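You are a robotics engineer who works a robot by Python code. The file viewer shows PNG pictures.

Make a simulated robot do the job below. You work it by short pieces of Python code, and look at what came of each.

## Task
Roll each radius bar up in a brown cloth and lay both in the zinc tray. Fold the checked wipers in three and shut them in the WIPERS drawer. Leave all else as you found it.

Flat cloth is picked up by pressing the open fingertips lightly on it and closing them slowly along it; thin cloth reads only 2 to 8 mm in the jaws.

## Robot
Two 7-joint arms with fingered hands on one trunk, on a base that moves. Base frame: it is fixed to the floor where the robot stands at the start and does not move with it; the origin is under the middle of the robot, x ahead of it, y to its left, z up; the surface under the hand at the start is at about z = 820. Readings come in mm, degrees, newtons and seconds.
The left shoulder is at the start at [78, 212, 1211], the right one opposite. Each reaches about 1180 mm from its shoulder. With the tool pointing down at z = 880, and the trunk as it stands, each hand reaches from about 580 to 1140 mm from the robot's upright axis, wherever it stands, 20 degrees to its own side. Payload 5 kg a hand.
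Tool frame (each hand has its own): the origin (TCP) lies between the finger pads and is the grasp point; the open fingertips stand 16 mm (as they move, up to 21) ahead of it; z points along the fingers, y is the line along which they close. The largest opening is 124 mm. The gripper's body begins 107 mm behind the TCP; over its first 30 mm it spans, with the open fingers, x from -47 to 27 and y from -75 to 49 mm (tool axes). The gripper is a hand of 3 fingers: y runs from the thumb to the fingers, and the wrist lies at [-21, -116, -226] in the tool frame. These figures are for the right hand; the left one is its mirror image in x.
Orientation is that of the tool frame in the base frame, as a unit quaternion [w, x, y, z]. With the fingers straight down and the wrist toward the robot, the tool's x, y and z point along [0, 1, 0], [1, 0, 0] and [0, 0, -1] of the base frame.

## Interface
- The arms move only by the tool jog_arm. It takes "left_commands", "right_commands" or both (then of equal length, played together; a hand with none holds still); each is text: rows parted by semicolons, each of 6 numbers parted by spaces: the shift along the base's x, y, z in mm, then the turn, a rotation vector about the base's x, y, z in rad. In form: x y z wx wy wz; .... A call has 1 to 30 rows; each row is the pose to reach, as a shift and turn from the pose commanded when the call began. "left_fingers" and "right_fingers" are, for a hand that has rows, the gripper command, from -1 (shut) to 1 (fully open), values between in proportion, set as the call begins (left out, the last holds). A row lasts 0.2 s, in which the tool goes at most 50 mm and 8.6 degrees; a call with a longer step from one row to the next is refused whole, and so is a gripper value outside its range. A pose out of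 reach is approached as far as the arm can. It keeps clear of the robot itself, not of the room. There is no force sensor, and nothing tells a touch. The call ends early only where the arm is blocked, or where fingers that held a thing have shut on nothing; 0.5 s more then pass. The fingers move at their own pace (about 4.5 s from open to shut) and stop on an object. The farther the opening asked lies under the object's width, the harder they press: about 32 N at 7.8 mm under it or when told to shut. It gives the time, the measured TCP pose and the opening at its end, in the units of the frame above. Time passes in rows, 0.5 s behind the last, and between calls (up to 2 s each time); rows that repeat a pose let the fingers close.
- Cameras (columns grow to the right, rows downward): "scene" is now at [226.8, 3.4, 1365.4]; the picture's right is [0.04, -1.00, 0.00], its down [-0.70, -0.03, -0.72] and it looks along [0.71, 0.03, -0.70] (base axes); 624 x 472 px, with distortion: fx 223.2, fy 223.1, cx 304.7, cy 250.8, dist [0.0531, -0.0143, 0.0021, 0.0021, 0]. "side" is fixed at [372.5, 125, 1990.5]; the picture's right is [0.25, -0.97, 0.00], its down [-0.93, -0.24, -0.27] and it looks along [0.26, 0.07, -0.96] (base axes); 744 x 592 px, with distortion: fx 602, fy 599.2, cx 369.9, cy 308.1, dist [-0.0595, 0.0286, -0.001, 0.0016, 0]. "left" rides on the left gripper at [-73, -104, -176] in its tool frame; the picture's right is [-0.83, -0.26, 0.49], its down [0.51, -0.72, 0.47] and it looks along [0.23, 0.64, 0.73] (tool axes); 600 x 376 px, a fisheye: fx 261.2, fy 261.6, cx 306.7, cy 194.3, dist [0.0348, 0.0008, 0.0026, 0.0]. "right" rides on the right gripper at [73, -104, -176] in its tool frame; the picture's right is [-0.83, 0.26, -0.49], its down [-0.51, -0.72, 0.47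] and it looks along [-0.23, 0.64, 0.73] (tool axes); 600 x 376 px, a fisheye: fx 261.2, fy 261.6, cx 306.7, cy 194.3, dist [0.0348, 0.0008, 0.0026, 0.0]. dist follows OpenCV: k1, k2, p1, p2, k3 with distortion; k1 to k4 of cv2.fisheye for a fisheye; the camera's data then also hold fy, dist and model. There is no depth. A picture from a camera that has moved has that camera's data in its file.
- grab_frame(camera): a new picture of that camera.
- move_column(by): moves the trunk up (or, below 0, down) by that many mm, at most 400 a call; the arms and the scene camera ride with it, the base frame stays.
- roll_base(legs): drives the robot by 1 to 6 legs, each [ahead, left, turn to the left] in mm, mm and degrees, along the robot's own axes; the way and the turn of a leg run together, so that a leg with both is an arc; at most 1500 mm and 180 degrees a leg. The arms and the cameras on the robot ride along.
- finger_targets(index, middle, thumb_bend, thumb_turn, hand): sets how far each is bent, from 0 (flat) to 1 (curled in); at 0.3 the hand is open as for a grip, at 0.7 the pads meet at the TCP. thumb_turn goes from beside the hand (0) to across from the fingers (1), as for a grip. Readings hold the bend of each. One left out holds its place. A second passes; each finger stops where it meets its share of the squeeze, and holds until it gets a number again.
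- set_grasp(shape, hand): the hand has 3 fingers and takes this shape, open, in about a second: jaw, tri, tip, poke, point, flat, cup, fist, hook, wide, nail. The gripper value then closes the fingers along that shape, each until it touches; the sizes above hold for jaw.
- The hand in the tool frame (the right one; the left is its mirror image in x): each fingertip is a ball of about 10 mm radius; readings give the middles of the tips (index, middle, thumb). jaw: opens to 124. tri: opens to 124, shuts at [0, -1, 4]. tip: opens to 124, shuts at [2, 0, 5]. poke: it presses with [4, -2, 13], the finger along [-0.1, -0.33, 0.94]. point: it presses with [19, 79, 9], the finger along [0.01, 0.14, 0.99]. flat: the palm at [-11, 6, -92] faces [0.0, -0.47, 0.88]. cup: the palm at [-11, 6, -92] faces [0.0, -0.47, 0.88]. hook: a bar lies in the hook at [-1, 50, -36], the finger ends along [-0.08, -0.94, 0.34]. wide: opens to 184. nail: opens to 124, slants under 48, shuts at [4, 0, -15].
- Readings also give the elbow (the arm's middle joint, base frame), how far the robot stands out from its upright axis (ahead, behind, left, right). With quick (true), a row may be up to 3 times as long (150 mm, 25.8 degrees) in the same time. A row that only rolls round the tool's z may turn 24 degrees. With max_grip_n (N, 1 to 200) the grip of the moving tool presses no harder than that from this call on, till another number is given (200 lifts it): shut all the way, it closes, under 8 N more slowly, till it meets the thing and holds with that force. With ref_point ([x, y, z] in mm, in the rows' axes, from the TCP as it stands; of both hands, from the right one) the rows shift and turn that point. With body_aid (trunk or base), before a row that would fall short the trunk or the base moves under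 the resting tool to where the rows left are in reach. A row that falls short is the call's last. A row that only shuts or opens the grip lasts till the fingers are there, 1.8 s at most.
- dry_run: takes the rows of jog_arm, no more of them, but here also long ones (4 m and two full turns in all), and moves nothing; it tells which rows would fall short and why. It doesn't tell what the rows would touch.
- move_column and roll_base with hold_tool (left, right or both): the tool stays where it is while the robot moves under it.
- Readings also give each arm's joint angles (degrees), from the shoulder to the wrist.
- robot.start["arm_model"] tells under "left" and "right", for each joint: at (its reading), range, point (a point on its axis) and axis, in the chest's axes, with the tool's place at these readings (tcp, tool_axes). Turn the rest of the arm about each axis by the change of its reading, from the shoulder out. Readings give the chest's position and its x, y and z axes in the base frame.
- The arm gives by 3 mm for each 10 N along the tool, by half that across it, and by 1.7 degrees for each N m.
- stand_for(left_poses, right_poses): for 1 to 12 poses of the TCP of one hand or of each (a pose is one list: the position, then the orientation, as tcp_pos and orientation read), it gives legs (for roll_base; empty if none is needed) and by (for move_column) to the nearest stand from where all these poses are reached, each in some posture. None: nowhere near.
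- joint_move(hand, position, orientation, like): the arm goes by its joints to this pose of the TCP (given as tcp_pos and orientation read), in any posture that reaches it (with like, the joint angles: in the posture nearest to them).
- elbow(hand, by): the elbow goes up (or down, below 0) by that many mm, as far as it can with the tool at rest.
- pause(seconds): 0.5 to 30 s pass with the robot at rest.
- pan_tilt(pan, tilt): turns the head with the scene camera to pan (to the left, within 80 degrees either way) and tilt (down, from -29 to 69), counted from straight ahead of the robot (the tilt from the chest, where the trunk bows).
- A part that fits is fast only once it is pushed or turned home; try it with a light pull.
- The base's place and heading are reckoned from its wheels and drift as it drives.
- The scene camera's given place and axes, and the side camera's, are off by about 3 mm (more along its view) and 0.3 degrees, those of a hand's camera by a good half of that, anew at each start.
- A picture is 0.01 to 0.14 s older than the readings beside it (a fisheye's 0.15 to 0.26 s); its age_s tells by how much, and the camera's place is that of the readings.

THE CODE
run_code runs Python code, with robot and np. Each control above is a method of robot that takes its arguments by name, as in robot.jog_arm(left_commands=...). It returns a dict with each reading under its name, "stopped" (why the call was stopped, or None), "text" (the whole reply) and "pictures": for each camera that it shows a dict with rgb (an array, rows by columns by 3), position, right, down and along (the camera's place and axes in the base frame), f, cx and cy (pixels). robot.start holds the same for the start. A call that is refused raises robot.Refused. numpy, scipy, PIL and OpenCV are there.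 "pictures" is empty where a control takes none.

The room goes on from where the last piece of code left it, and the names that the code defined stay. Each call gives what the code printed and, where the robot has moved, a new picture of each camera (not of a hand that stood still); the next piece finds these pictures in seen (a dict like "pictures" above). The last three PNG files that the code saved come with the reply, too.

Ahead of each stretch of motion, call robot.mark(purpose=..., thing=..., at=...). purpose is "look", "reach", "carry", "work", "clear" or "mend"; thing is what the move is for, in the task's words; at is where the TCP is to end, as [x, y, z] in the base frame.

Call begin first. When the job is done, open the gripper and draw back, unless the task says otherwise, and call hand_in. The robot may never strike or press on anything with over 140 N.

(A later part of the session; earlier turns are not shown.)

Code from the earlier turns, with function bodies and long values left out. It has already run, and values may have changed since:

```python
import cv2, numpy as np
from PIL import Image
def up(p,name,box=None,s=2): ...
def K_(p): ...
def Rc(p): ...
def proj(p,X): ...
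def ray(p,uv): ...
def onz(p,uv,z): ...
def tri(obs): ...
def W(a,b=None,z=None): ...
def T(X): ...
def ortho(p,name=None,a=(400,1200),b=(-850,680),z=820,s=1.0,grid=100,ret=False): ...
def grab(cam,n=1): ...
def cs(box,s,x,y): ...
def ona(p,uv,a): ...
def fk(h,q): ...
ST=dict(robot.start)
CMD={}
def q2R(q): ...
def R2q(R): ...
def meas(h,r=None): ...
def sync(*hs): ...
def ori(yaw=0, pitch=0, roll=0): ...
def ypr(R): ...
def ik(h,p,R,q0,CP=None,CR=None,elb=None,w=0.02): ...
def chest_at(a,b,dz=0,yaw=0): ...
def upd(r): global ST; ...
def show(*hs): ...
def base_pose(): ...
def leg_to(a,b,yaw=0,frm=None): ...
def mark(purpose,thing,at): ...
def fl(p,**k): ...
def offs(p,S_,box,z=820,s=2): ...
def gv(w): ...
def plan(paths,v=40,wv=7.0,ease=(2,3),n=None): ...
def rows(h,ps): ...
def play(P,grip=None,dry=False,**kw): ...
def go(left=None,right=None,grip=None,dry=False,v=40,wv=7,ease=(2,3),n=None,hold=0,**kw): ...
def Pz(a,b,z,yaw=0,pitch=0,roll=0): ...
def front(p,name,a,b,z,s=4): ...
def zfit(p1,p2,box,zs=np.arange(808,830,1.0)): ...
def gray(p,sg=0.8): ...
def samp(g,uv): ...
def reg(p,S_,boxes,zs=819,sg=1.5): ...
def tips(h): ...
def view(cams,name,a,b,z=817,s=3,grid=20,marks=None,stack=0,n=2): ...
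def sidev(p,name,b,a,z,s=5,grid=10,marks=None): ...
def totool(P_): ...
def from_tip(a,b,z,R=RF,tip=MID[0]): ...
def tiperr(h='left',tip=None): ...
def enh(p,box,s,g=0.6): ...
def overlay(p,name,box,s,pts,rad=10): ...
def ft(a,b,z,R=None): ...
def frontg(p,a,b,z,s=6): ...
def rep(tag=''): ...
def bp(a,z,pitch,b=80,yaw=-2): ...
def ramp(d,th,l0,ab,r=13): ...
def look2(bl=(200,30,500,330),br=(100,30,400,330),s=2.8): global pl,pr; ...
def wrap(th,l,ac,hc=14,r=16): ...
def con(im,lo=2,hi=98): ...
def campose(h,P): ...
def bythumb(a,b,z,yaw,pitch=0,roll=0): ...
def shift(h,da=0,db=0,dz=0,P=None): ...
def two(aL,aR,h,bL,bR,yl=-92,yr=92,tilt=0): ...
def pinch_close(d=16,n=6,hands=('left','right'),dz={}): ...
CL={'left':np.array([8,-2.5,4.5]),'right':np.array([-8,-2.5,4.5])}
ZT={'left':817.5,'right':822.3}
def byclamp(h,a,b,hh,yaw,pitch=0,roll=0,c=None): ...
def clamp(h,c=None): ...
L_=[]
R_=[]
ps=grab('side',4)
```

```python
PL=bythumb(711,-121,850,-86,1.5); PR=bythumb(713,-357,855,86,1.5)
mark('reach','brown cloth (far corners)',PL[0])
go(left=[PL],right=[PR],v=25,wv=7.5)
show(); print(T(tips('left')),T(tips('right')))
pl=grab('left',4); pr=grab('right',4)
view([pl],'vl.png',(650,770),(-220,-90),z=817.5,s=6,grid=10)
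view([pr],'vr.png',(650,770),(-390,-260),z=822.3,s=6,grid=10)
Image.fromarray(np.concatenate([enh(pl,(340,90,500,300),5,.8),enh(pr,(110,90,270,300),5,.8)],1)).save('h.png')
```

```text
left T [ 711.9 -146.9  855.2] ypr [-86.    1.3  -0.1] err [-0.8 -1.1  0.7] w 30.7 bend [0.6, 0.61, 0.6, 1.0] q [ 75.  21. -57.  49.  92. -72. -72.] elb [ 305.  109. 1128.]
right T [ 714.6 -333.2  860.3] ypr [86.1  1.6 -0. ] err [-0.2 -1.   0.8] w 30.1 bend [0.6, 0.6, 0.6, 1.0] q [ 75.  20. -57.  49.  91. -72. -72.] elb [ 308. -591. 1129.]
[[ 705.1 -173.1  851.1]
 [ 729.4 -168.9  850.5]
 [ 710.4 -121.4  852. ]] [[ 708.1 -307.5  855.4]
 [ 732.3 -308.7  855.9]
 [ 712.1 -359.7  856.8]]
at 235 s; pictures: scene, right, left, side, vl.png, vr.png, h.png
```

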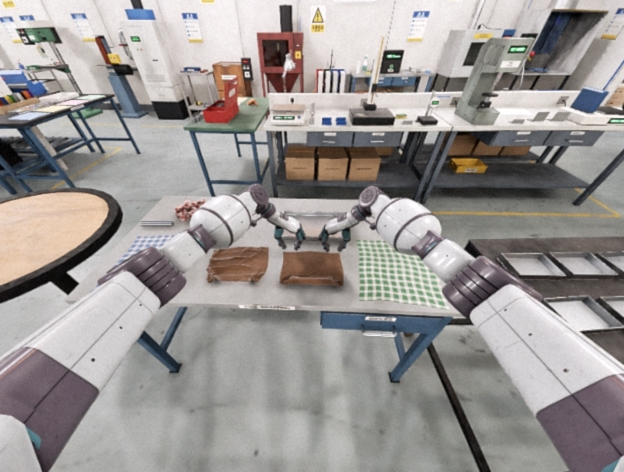

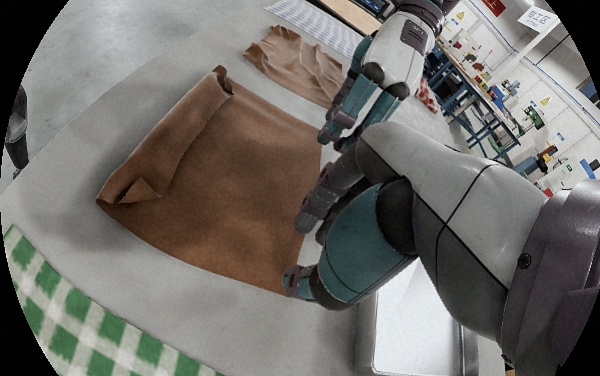

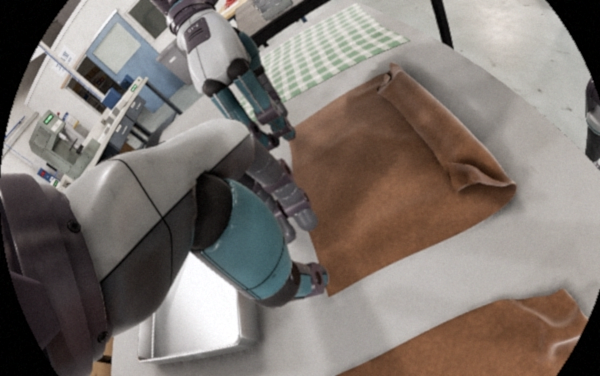

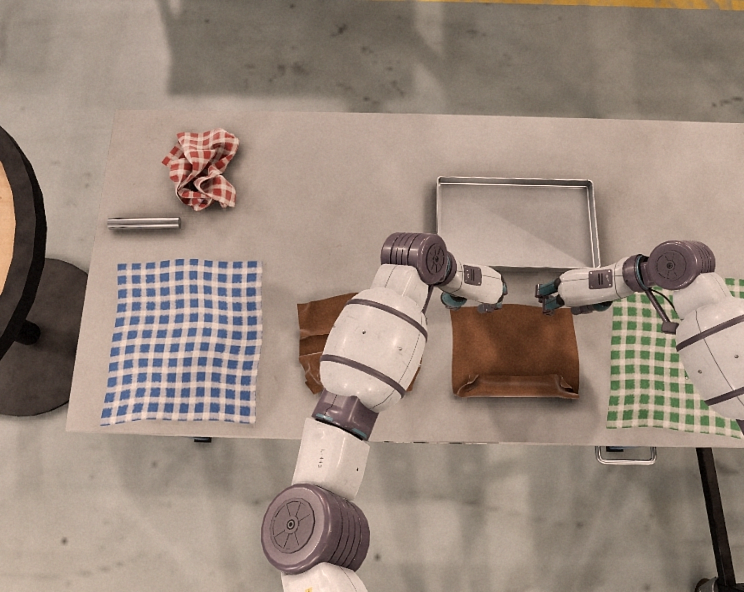

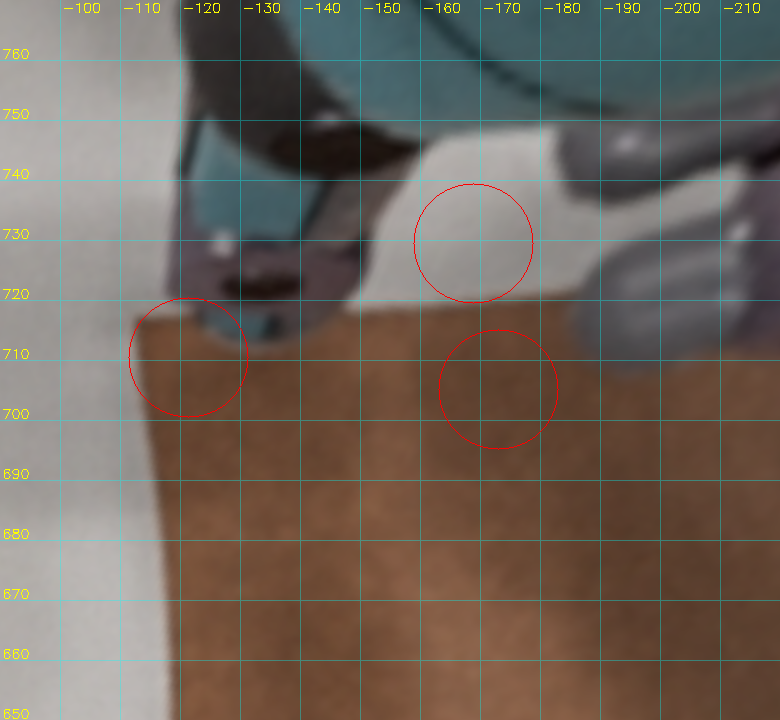

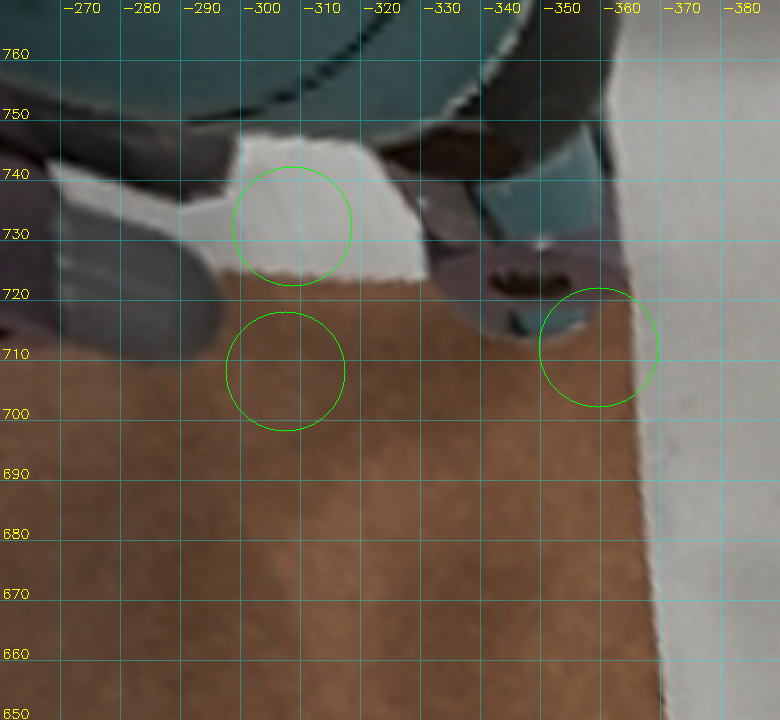

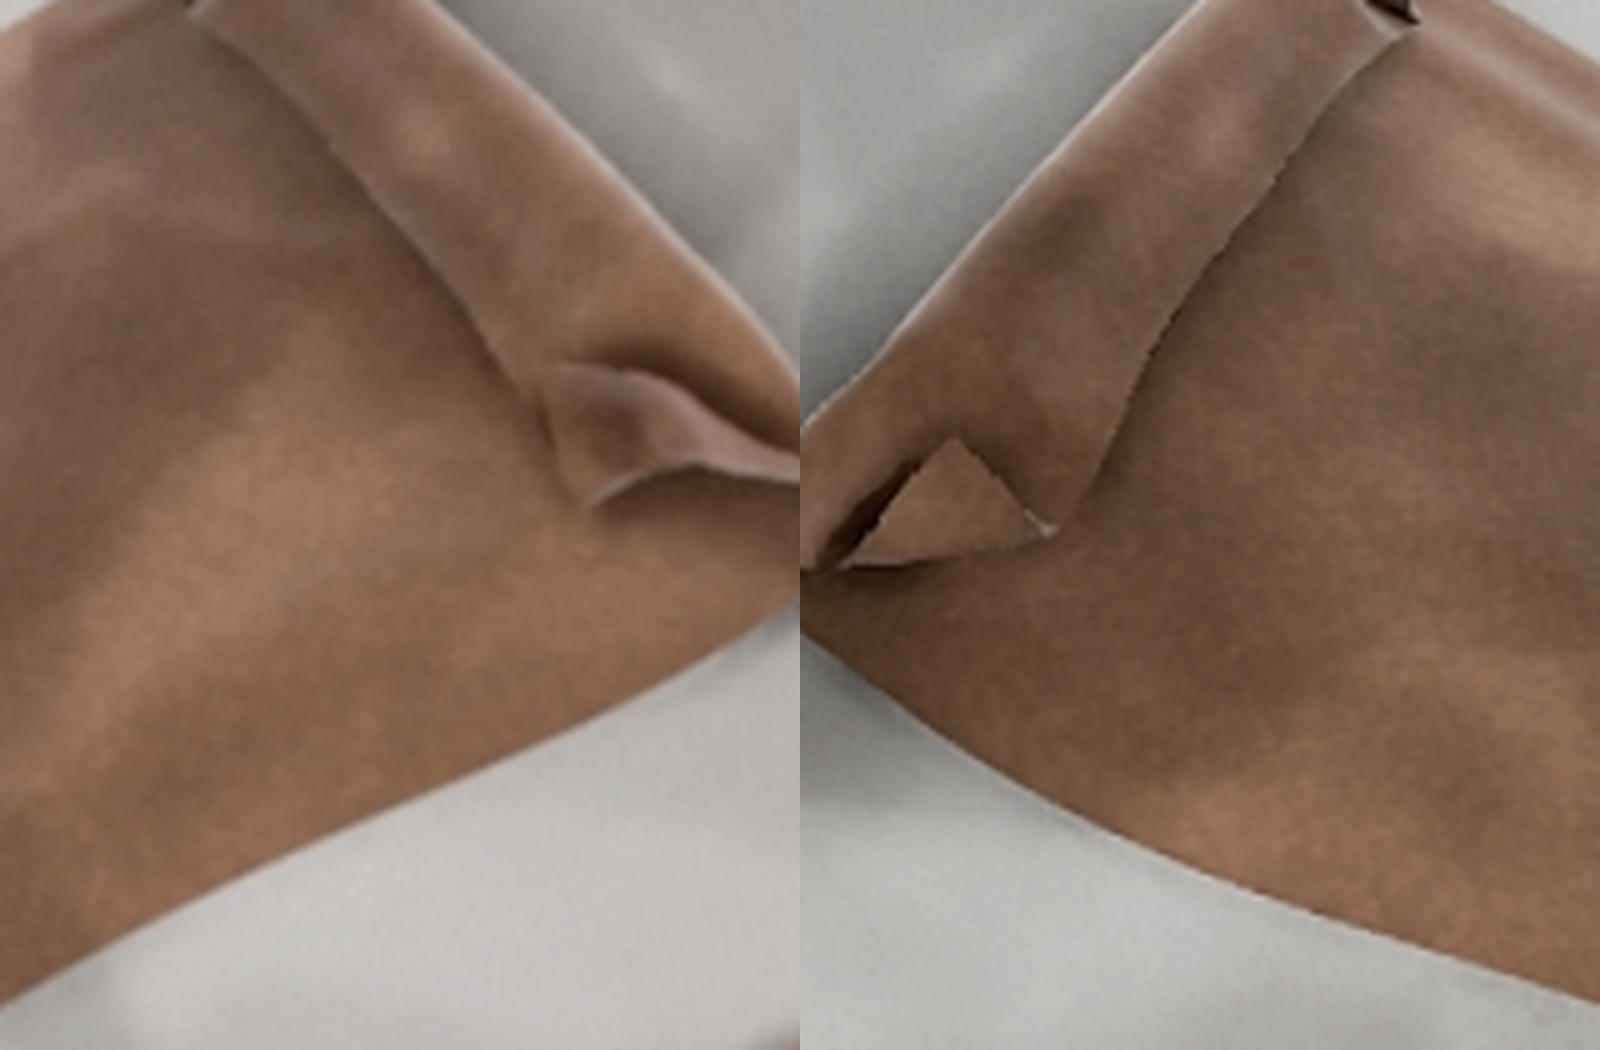

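```python
ZC={'left':827.5,'right':832.8}
def press_pose(h,a,b,yaw,pitch=2.3,press=2.7,k=2):
    # tip k (2 = thumb) goes to a,b and is commanded 'press' below contact
    tl=np.array(ST[h+'_fingertips'])[k]; R=ori(yaw,pitch); e=meas(h)[0]-CMD[h][0]
    zt=np.mean([(R@t)[2] for t in np.array(ST[h+'_fingertips'])])
    p=W(a,b,0)-R@tl-e; p[2]=ZC[h]-press-zt-e[2]
    return (p,R)
go(left=[press_pose('left',710,-117.5,-86)],right=[press_pose('right',715.5,-361,86)],v=10,ease=(1,2))
show(); print(T(tips('left')),T(tips('right')))
ok=all(T(meas(h)[0]-CMD[h][0])[2]>1.8 for h in('left','right'))
if ok:
    pinch_close(17,5); show(); print(T(tips('left')),T(tips('right')))
look2((250,90,520,330),(80,90,350,330),3.2)
```

```text
left T [ 711.  -142.7  831.7] ypr [-85.9   2.3  -0.1] err [-1.3 -0.8  3.8] w 31.0 bend [0.6, 0.61, 0.59, 1.0] q [ 74.  20. -56.  46.  92. -71. -75.] elb [ 303.  100. 1119.]
right T [ 717.8 -333.6  837.7] ypr [86.1  2.4  0.2] err [-0.3 -0.1  4.3] w 30.4 bend [0.6, 0.6, 0.6, 1.0] q [ 75.  18. -58.  44.  93. -70. -76.] elb [ 311. -578. 1127.]
[[ 704.3 -169.   828. ]
 [ 728.6 -164.8  827.4]
 [ 709.5 -117.3  828.1]] [[ 711.4 -307.9  833.2]
 [ 735.6 -309.1  833.6]
 [ 715.4 -360.1  833.8]]
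left T [ 712.4 -159.2  832. ] ypr [-86.    2.1  -0.1] err [-1.1 -0.4  4.1] w 0.0 bend [0.69, 0.71, 0.7, 1.0] q [ 74.  18. -56.  46.  92. -70. -74.] elb [ 307.   90. 1119.]
right T [ 719.  -318.3  838.1] ypr [86.1  2.2  0.2] err [-0.3 -1.7  4.7] w 0.0 bend [0.7, 0.71, 0.7, 1.0] q [ 75.  17. -58.  44.  93. -70. -75.] elb [ 314. -568. 1127.]
[[ 703.3 -165.5  826.4]
 [ 729.3 -161.6  826.4]
 [ 711.4 -147.1  827.5]] [[ 711.6 -313.8  833.8]
 [ 735.2 -315.3  832. ]
 [ 718.5 -332.6  833.4]]
at 238 s; pictures: scene, right, left, side, h.png
```

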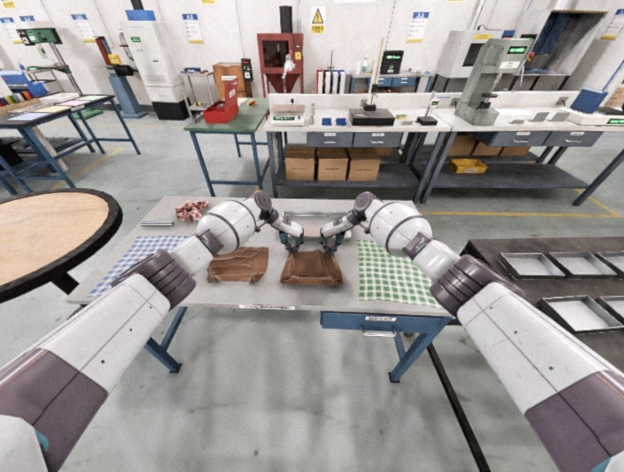

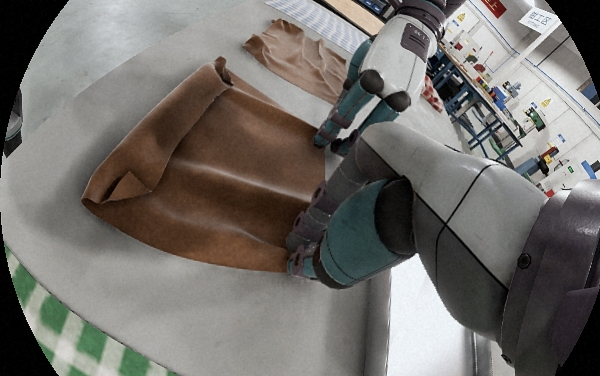

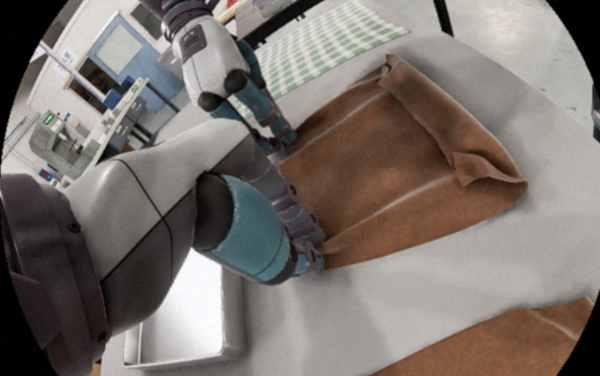

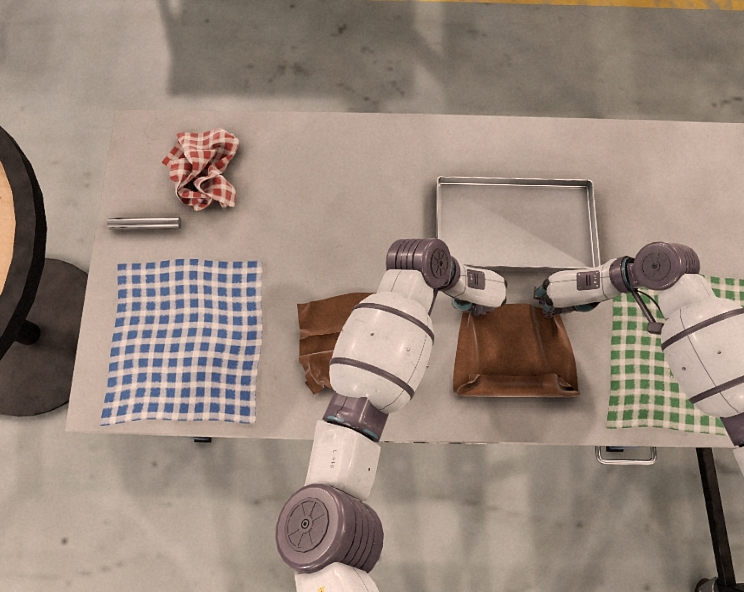

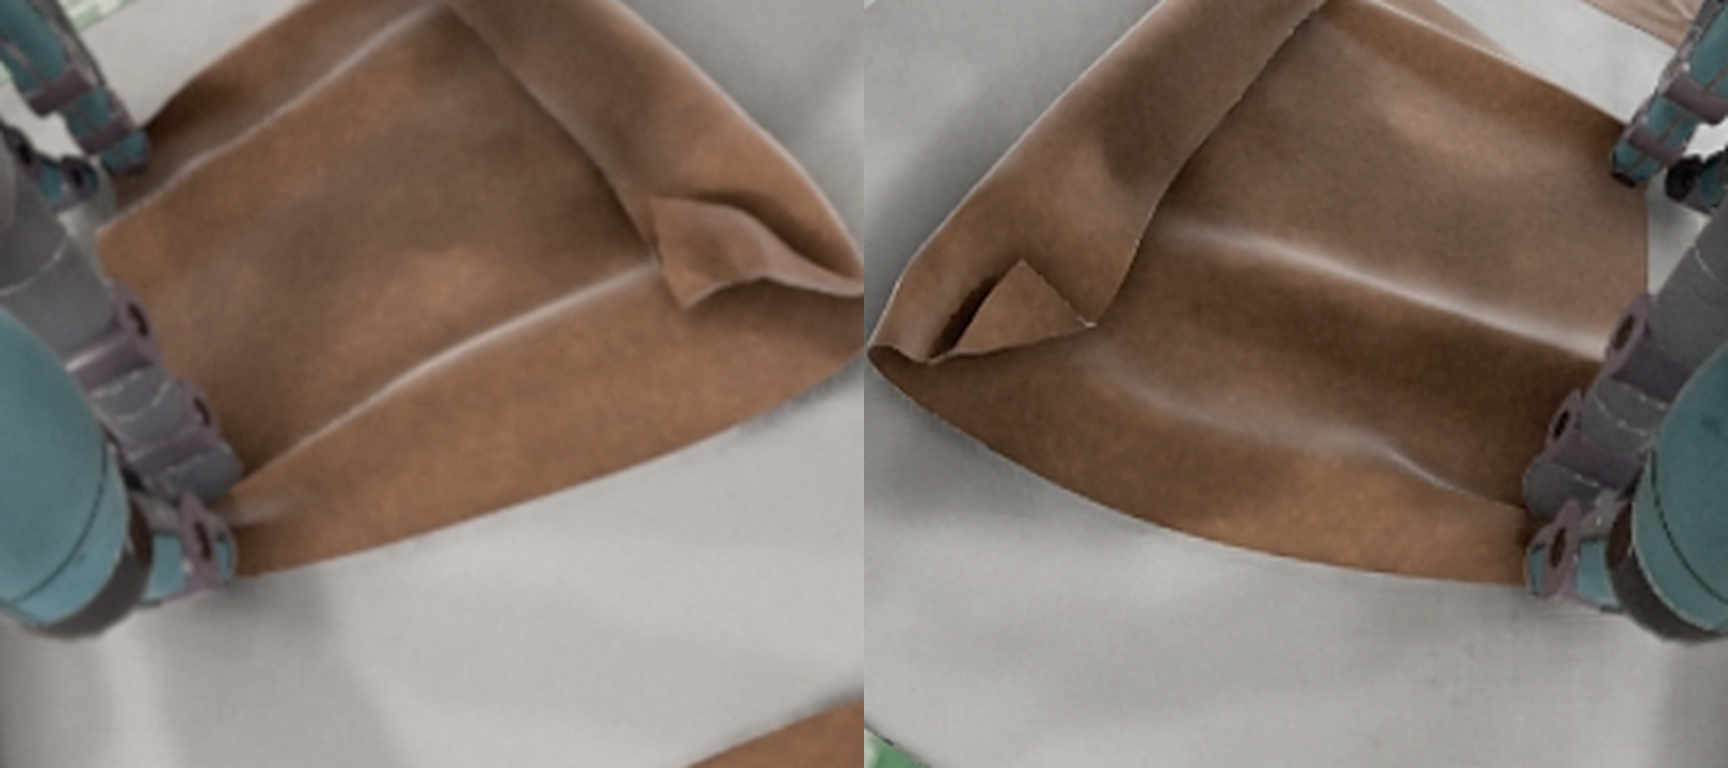

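```python
CI={'left':np.array([-4.5,-3,4.5]),'right':np.array([4.5,-3,4.5])}
def pair(aL,aR,hh,bc,sp,yaw=88,tilt=0,c=CI):
    return byclamp('left',aL,bc+sp,hh,-yaw,0,tilt,c['left']),byclamp('right',aR,bc-sp,hh,yaw,0,-tilt,c['right'])
def gopair(w,**kw): return go(left=[x[0] for x in w],right=[x[1] for x in w],**kw)
print(clamp('left',CI['left']),clamp('right',CI['right']))
mark('work','brown cloth round the radius bar',W(470,-152,835))
gopair([pair(700,706,30,-239,85),pair(665,671,50,-239,88)],v=16,ease=(1,2))
show()
look2((250,90,520,330),(80,90,350,330),3.2)
```

```text
[ 707.7 -156.7  827.4] [ 714.3 -320.8  833.5]
left T [ 669.5 -154.5  872.7] ypr [-87.7  -0.2   0. ] err [-0.1 -0.6  0.7] w 0.0 bend [0.7, 0.73, 0.7, 1.0] q [ 73.  26. -59.  63.  90. -72. -64.] elb [ 285.  149. 1120.]
right T [ 676.1 -324.6  877.9] ypr [87.8  0.4  0.1] err [ 0.5 -0.5  1.1] w 0.0 bend [0.71, 0.71, 0.7, 1.0] q [ 73.  25. -58.  61.  90. -72. -65.] elb [ 291. -627. 1123.]
at 240 s; pictures: scene, right, left, side, h.png
```

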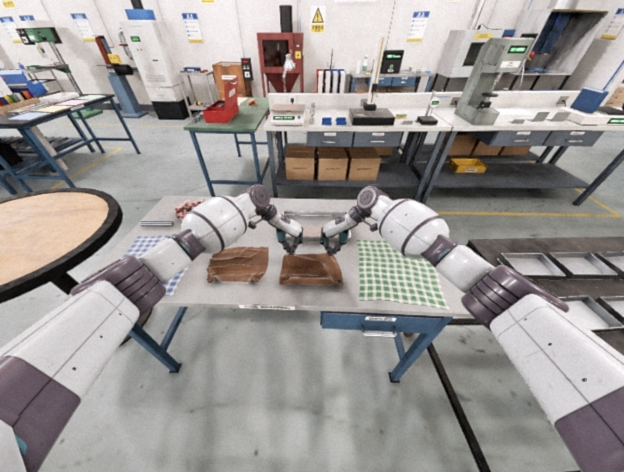

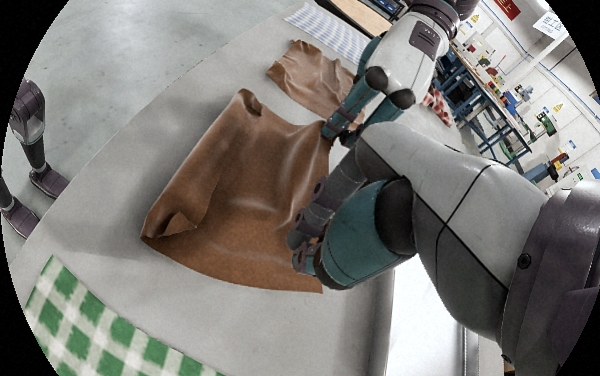

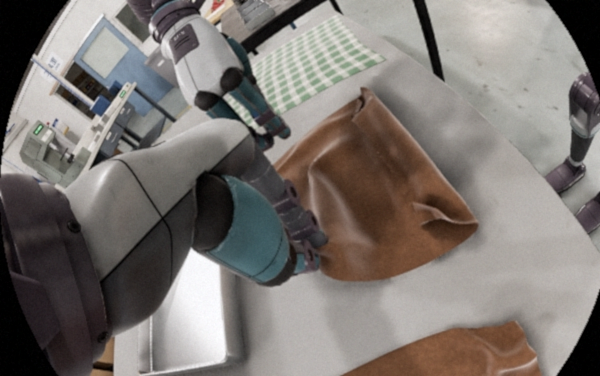

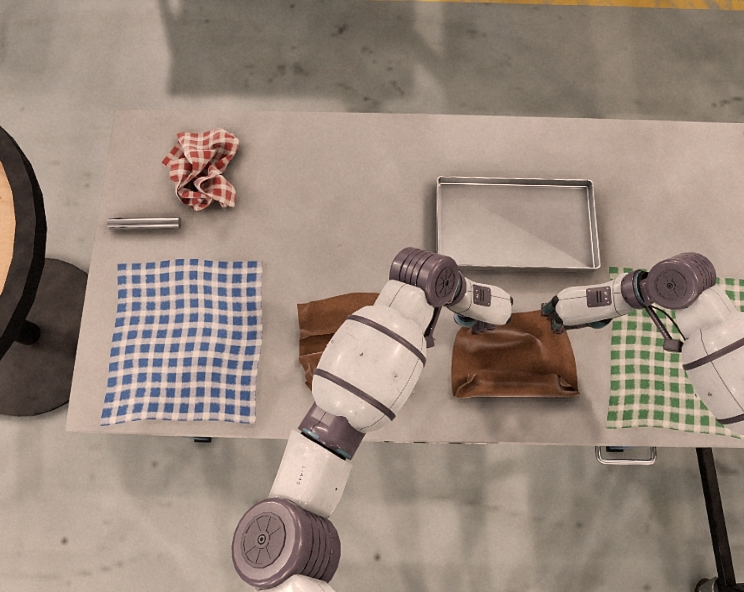

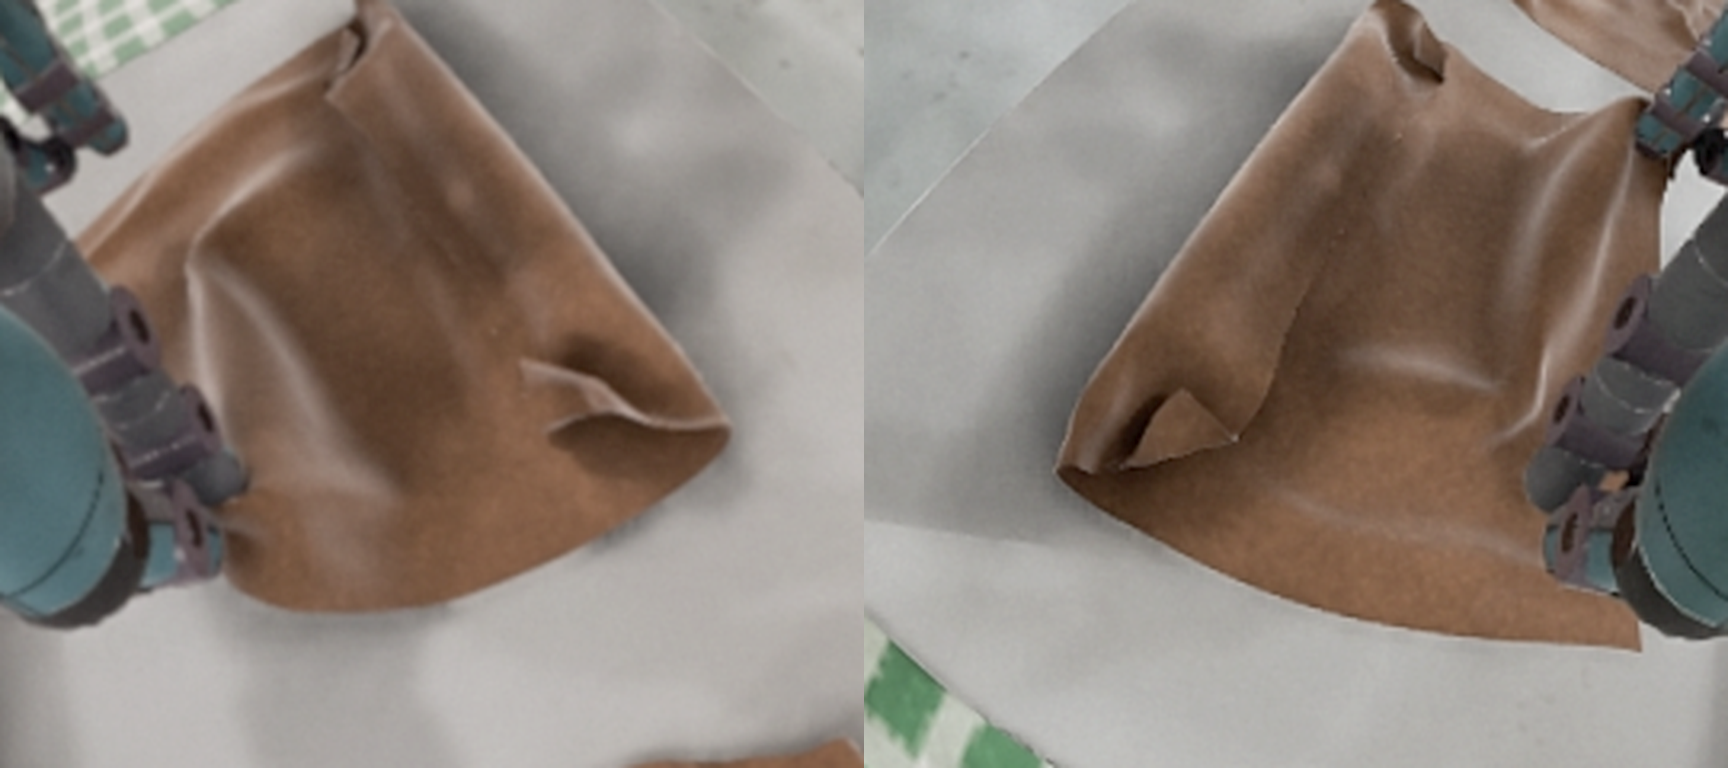

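```python
mark('mend','brown cloth (far right corner)',W(715,-320,850))
go(left=[byclamp('left',704,-150,16,-88,0,0,CI['left'])],right=[bythumb(708,-342,856,88,2,-3)],grip={'right':35},v=12,ease=(1,2),hold=1)
show(); print(T(tips('right')))
pr=grab('right',4)
view([pr],'vr.png',(640,760),(-390,-240),z=822.3,s=6,grid=10)
ps=grab('side',4); ortho(ps,'v.png',(520,760),(-400,-80),z=820,s=3,grid=10)
```

```text
left T [ 707.3 -153.5  839. ] ypr [-87.8  -0.2  -0.1] err [-1.3 -0.7  1. ] w 0.0 bend [0.7, 0.73, 0.7, 1.0] q [ 74.  19. -58.  48.  90. -72. -73.] elb [ 307.   98. 1124.]
right T [ 709.1 -318.1  862. ] ypr [87.9  2.  -3.1] err [ 0.5 -0.9  1.3] w 35.8 bend [0.59, 0.59, 0.59, 1.0] q [ 74.  21. -58.  53.  91. -69. -72.] elb [ 303. -599. 1125.]
[[ 701.6 -290.8  857.5]
 [ 727.1 -291.1  859.5]
 [ 708.6 -345.   857.3]]
at 242 s; pictures: scene, right, left, side, vr.png, v.png
```

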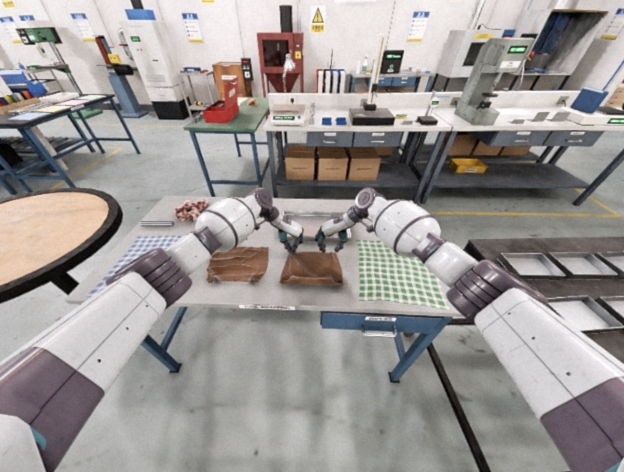

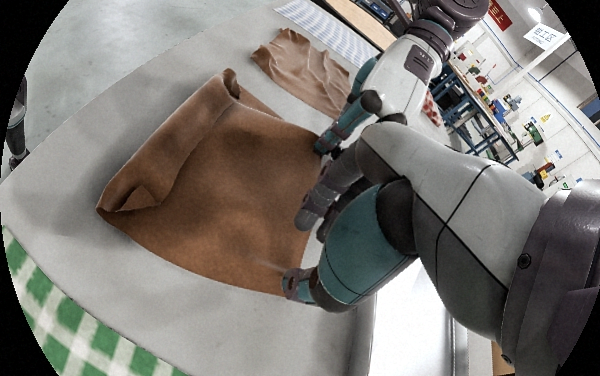

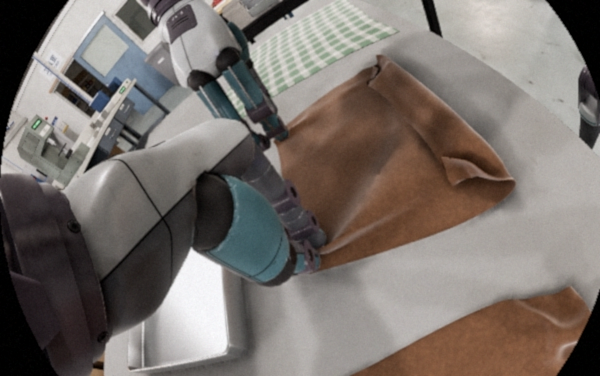

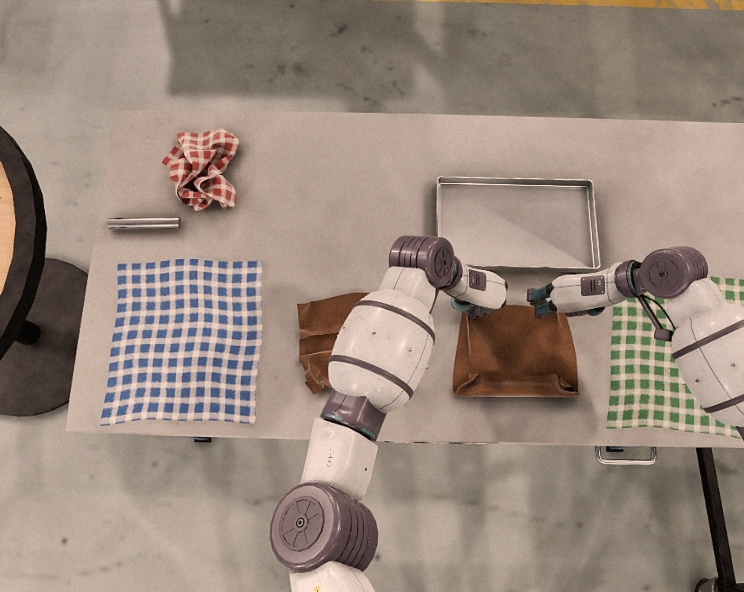

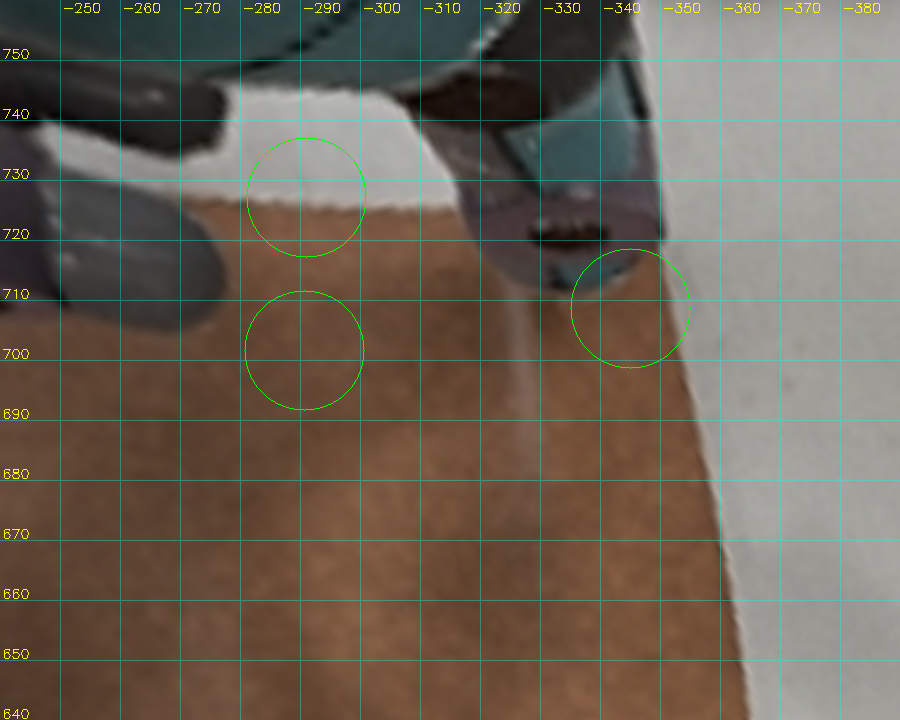

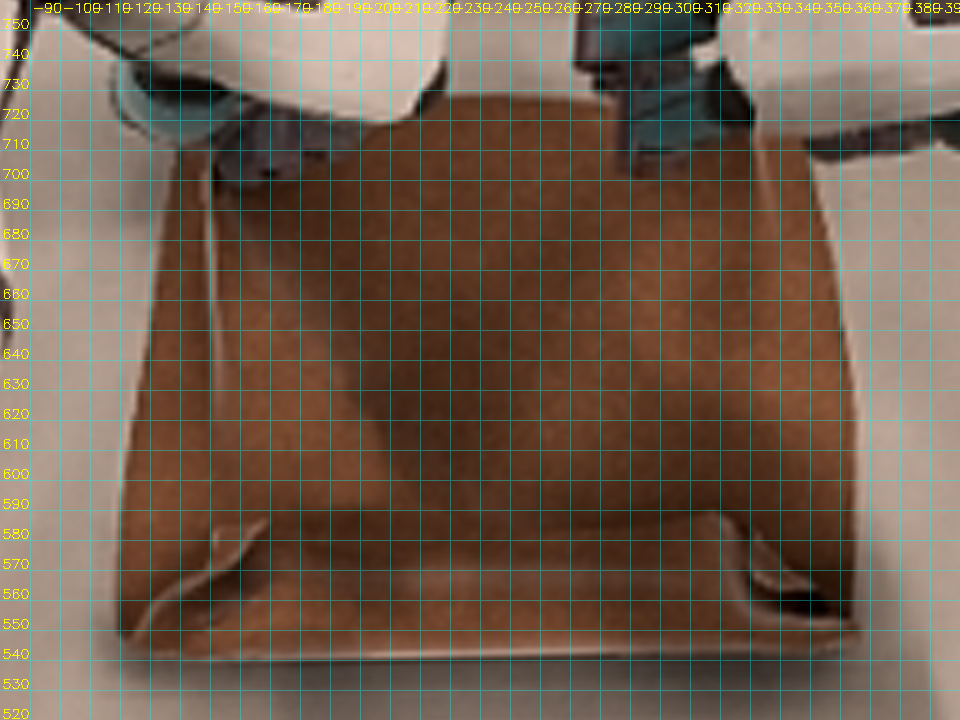

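```python
def press_pose(h,a,b,yaw,pitch=2.0,roll=0,press=2.7,k=2):
    tl=np.array(ST[h+'_fingertips'])[k]; R=ori(yaw,pitch,roll); e=meas(h)[0]-CMD[h][0]
    zt=np.min([(R@t)[2] for t in np.array(ST[h+'_fingertips'])])
    p=W(a,b,0)-R@tl-e; p[2]=ZC[h]-press-zt-e[2]
    return (p,R)
def pinch_close(d=16,n=6,hands=('left','right'),lag=1):
    P={}
    for h in hands:
        p,R=CMD[h]; y=R[:,1].copy(); y[2]=0; y/=np.linalg.norm(y); dd=d[h] if isinstance(d,dict) else d
        P[h]=[(p,R)]*lag+[(p+y*dd*(i+1)/n,R) for i in range(n)]
    return play(P,{h:0 for h in hands})
go(right=[press_pose('right',715,-345.5,88,1.8,-2.5)],v=10,ease=(1,2))
show('right'); print(T(tips('right')))
if T(meas('right')[0]-CMD['right'][0])[2]>2.3:
    pinch_close(15,6,('right',)); show('right'); print(T(tips('right')))
look2((250,90,520,330),(80,90,350,330),3.2)
```

```text
right T [ 715.4 -318.   837.6] ypr [88.   1.7 -2.4] err [ 0.4 -0.4  4.2] w 36.2 bend [0.59, 0.59, 0.58, 1.0] q [ 74.  19. -58.  48.  91. -69. -75.] elb [ 308. -579. 1121.]
[[ 707.7 -290.8  833.1]
 [ 733.3 -291.   834.7]
 [ 713.7 -345.6  833.9]]
right T [ 715.3 -304.   836.3] ypr [88.   2.1 -2.4] err [-0.2 -1.4  2.9] w 0.0 bend [0.7, 0.73, 0.72, 1.0] q [ 74.  18. -58.  47.  91. -69. -75.] elb [ 309. -571. 1120.]
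[[ 706.7 -299.7  831. ]
 [ 731.4 -308.5  834.6]
 [ 717.5 -310.1  834.8]]
at 248 s; pictures: scene, right, side, h.png
```

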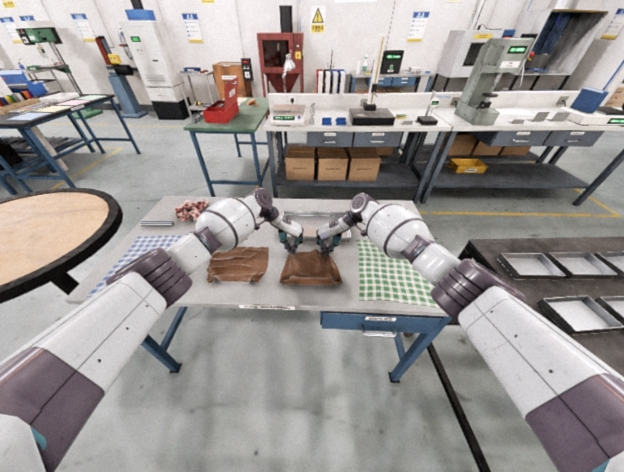

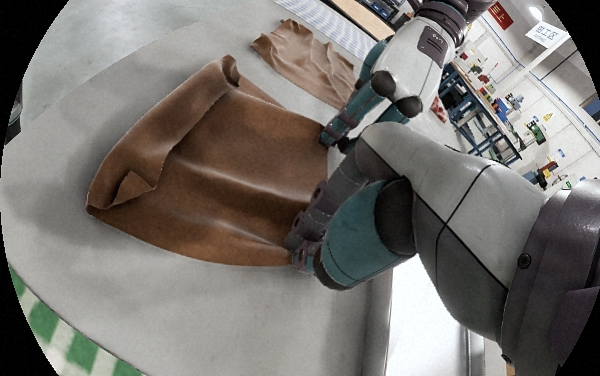

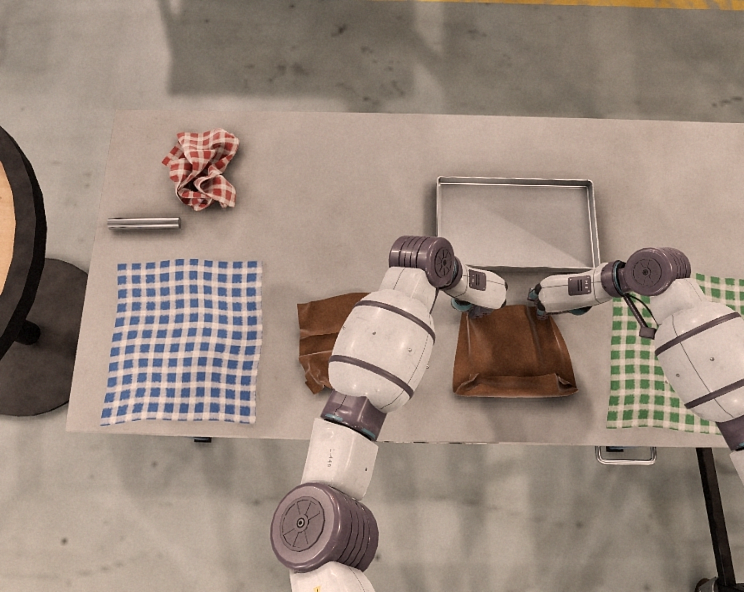

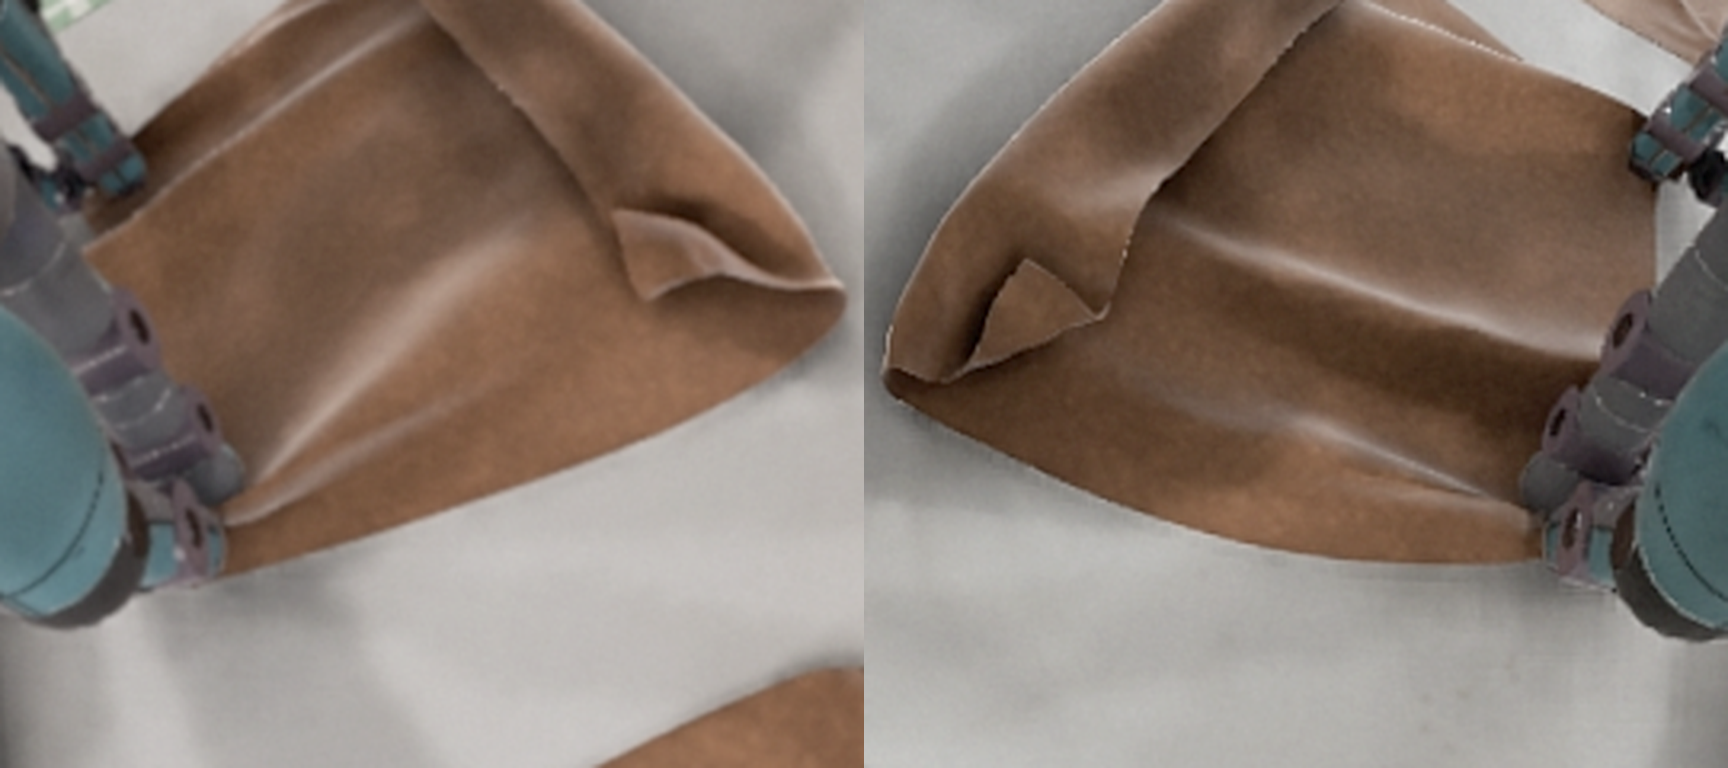

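```python
mark('work','brown cloth round the radius bar',W(470,-152,835))
gopair([pair(697,704,28,-232,82),pair(672,678,44,-238,87)],v=16,ease=(1,2))
show()
look2((250,90,520,330),(80,90,350,330),3.2)
```

```text
left T [ 676.2 -154.8  866.3] ypr [-87.7  -0.2   0. ] err [-0.4 -0.9  0.3] w 0.0 bend [0.7, 0.73, 0.7, 1.0] q [ 73.  25. -59.  60.  90. -71. -66.] elb [ 289.  141. 1121.]
right T [ 683.1 -322.5  871.3] ypr [88.1  0.1 -0.1] err [ 0.5 -0.4  0.5] w 0.0 bend [0.7, 0.73, 0.72, 1.0] q [ 74.  24. -59.  59.  91. -72. -66.] elb [ 296. -619. 1126.]
at 250 s; pictures: scene, right, left, side, h.png
```

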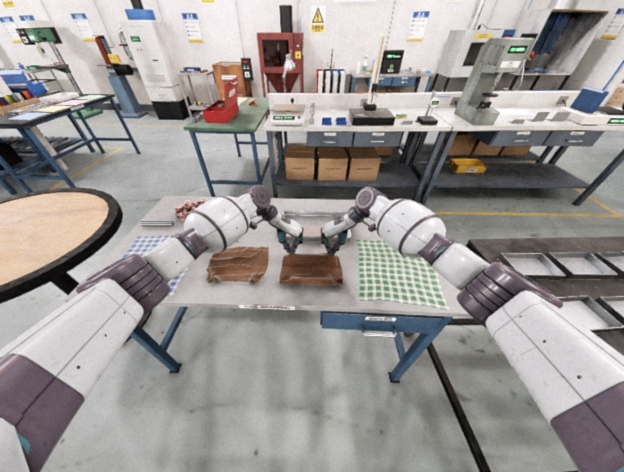

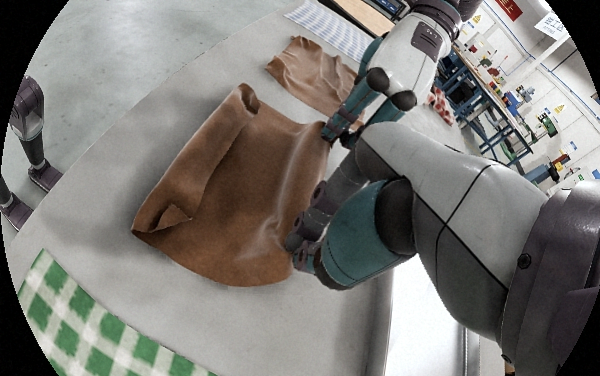

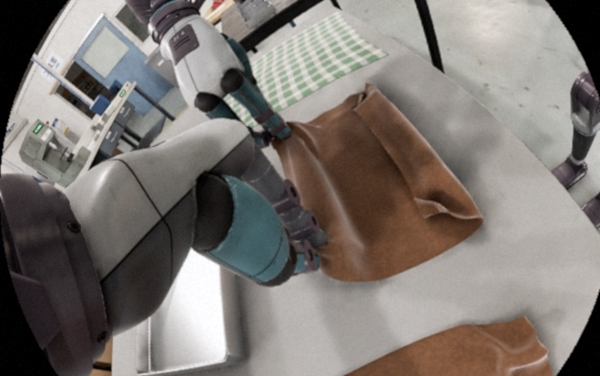

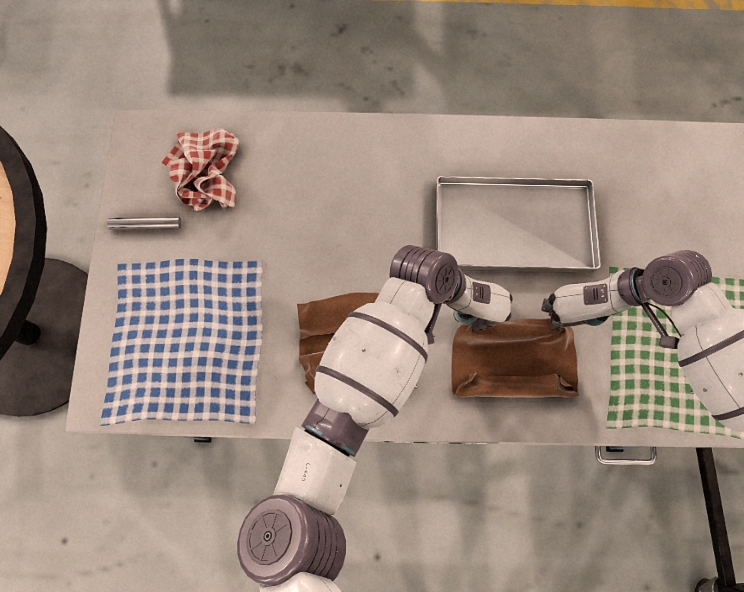

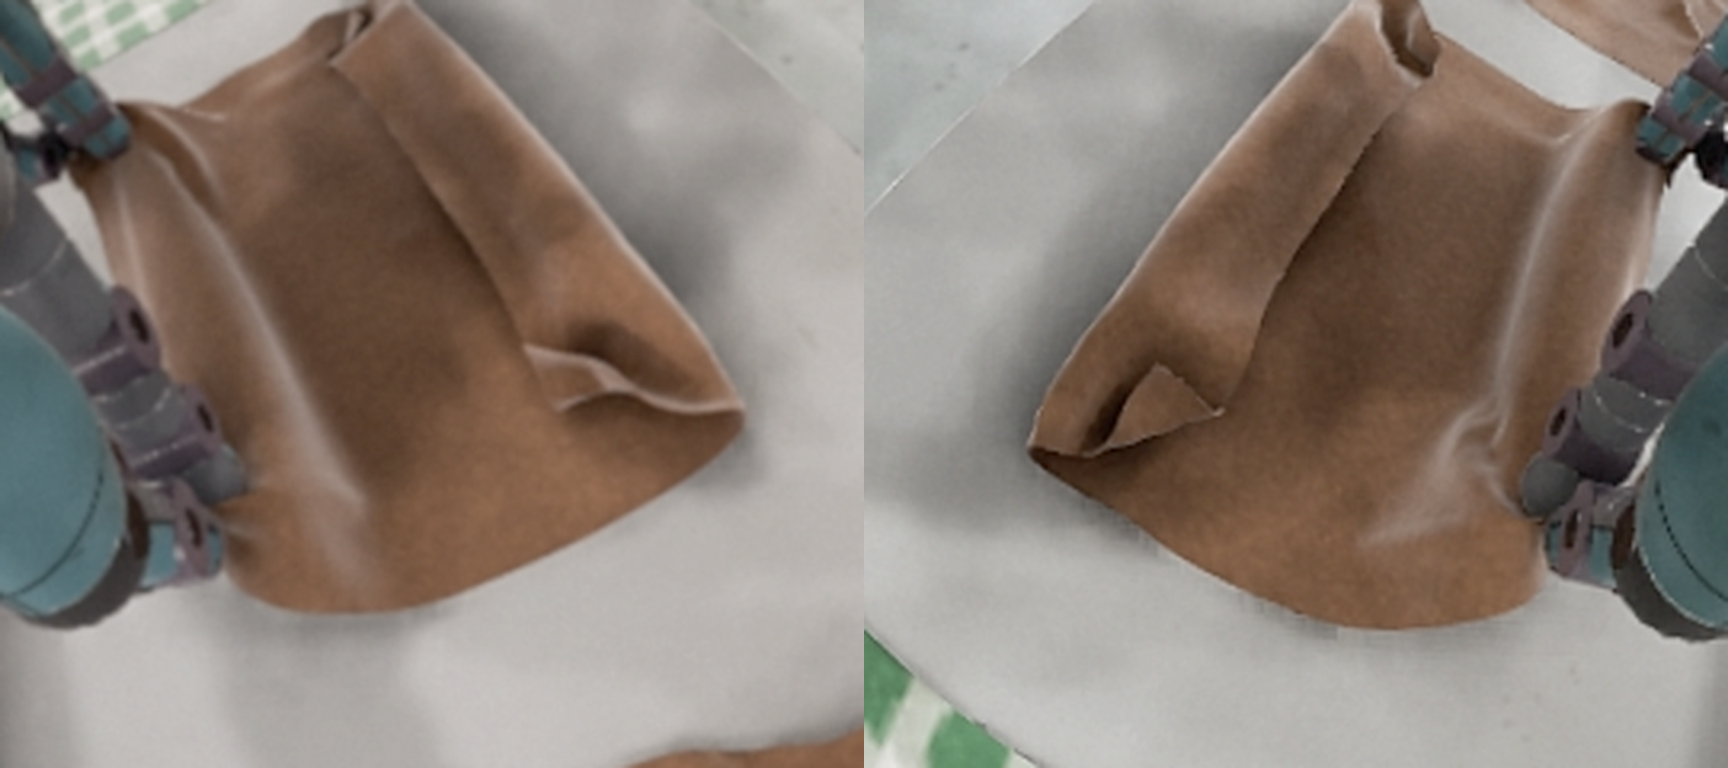

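```python
w=[pair(548+x,552+x,hh,-240,88,88,t) for x,hh,t in((100,68,0),(70,80,0),(20,73,4),(-30,57,9),(-68,38,14))]
gopair(w,v=20,ease=(2,3))
show()
look2((150,90,420,350),(180,90,450,350),3.2)
ps=grab('side',4); ortho(ps,'v.png',(440,660),(-400,-80),z=830,s=3,grid=10)
```

```text
left T [ 482.9 -156.1  861.2] ypr [-87.7  -0.   13.8] err [-0.5 -1.2  0.2] w 0.0 bend [0.69, 0.73, 0.7, 1.0] q [ 58.  46. -61. 108.  72. -54. -44.] elb [ 153.  291. 1092.]
right T [ 487.5 -325.6  866.4] ypr [ 87.9   0.3 -13.7] err [ 0.2 -0.5  0.6] w 0.0 bend [0.7, 0.73, 0.72, 1.0] q [ 59.  46. -61. 107.  72. -54. -44.] elb [ 159. -775. 1095.]
at 254 s; pictures: scene, right, left, side, h.png, v.png
```

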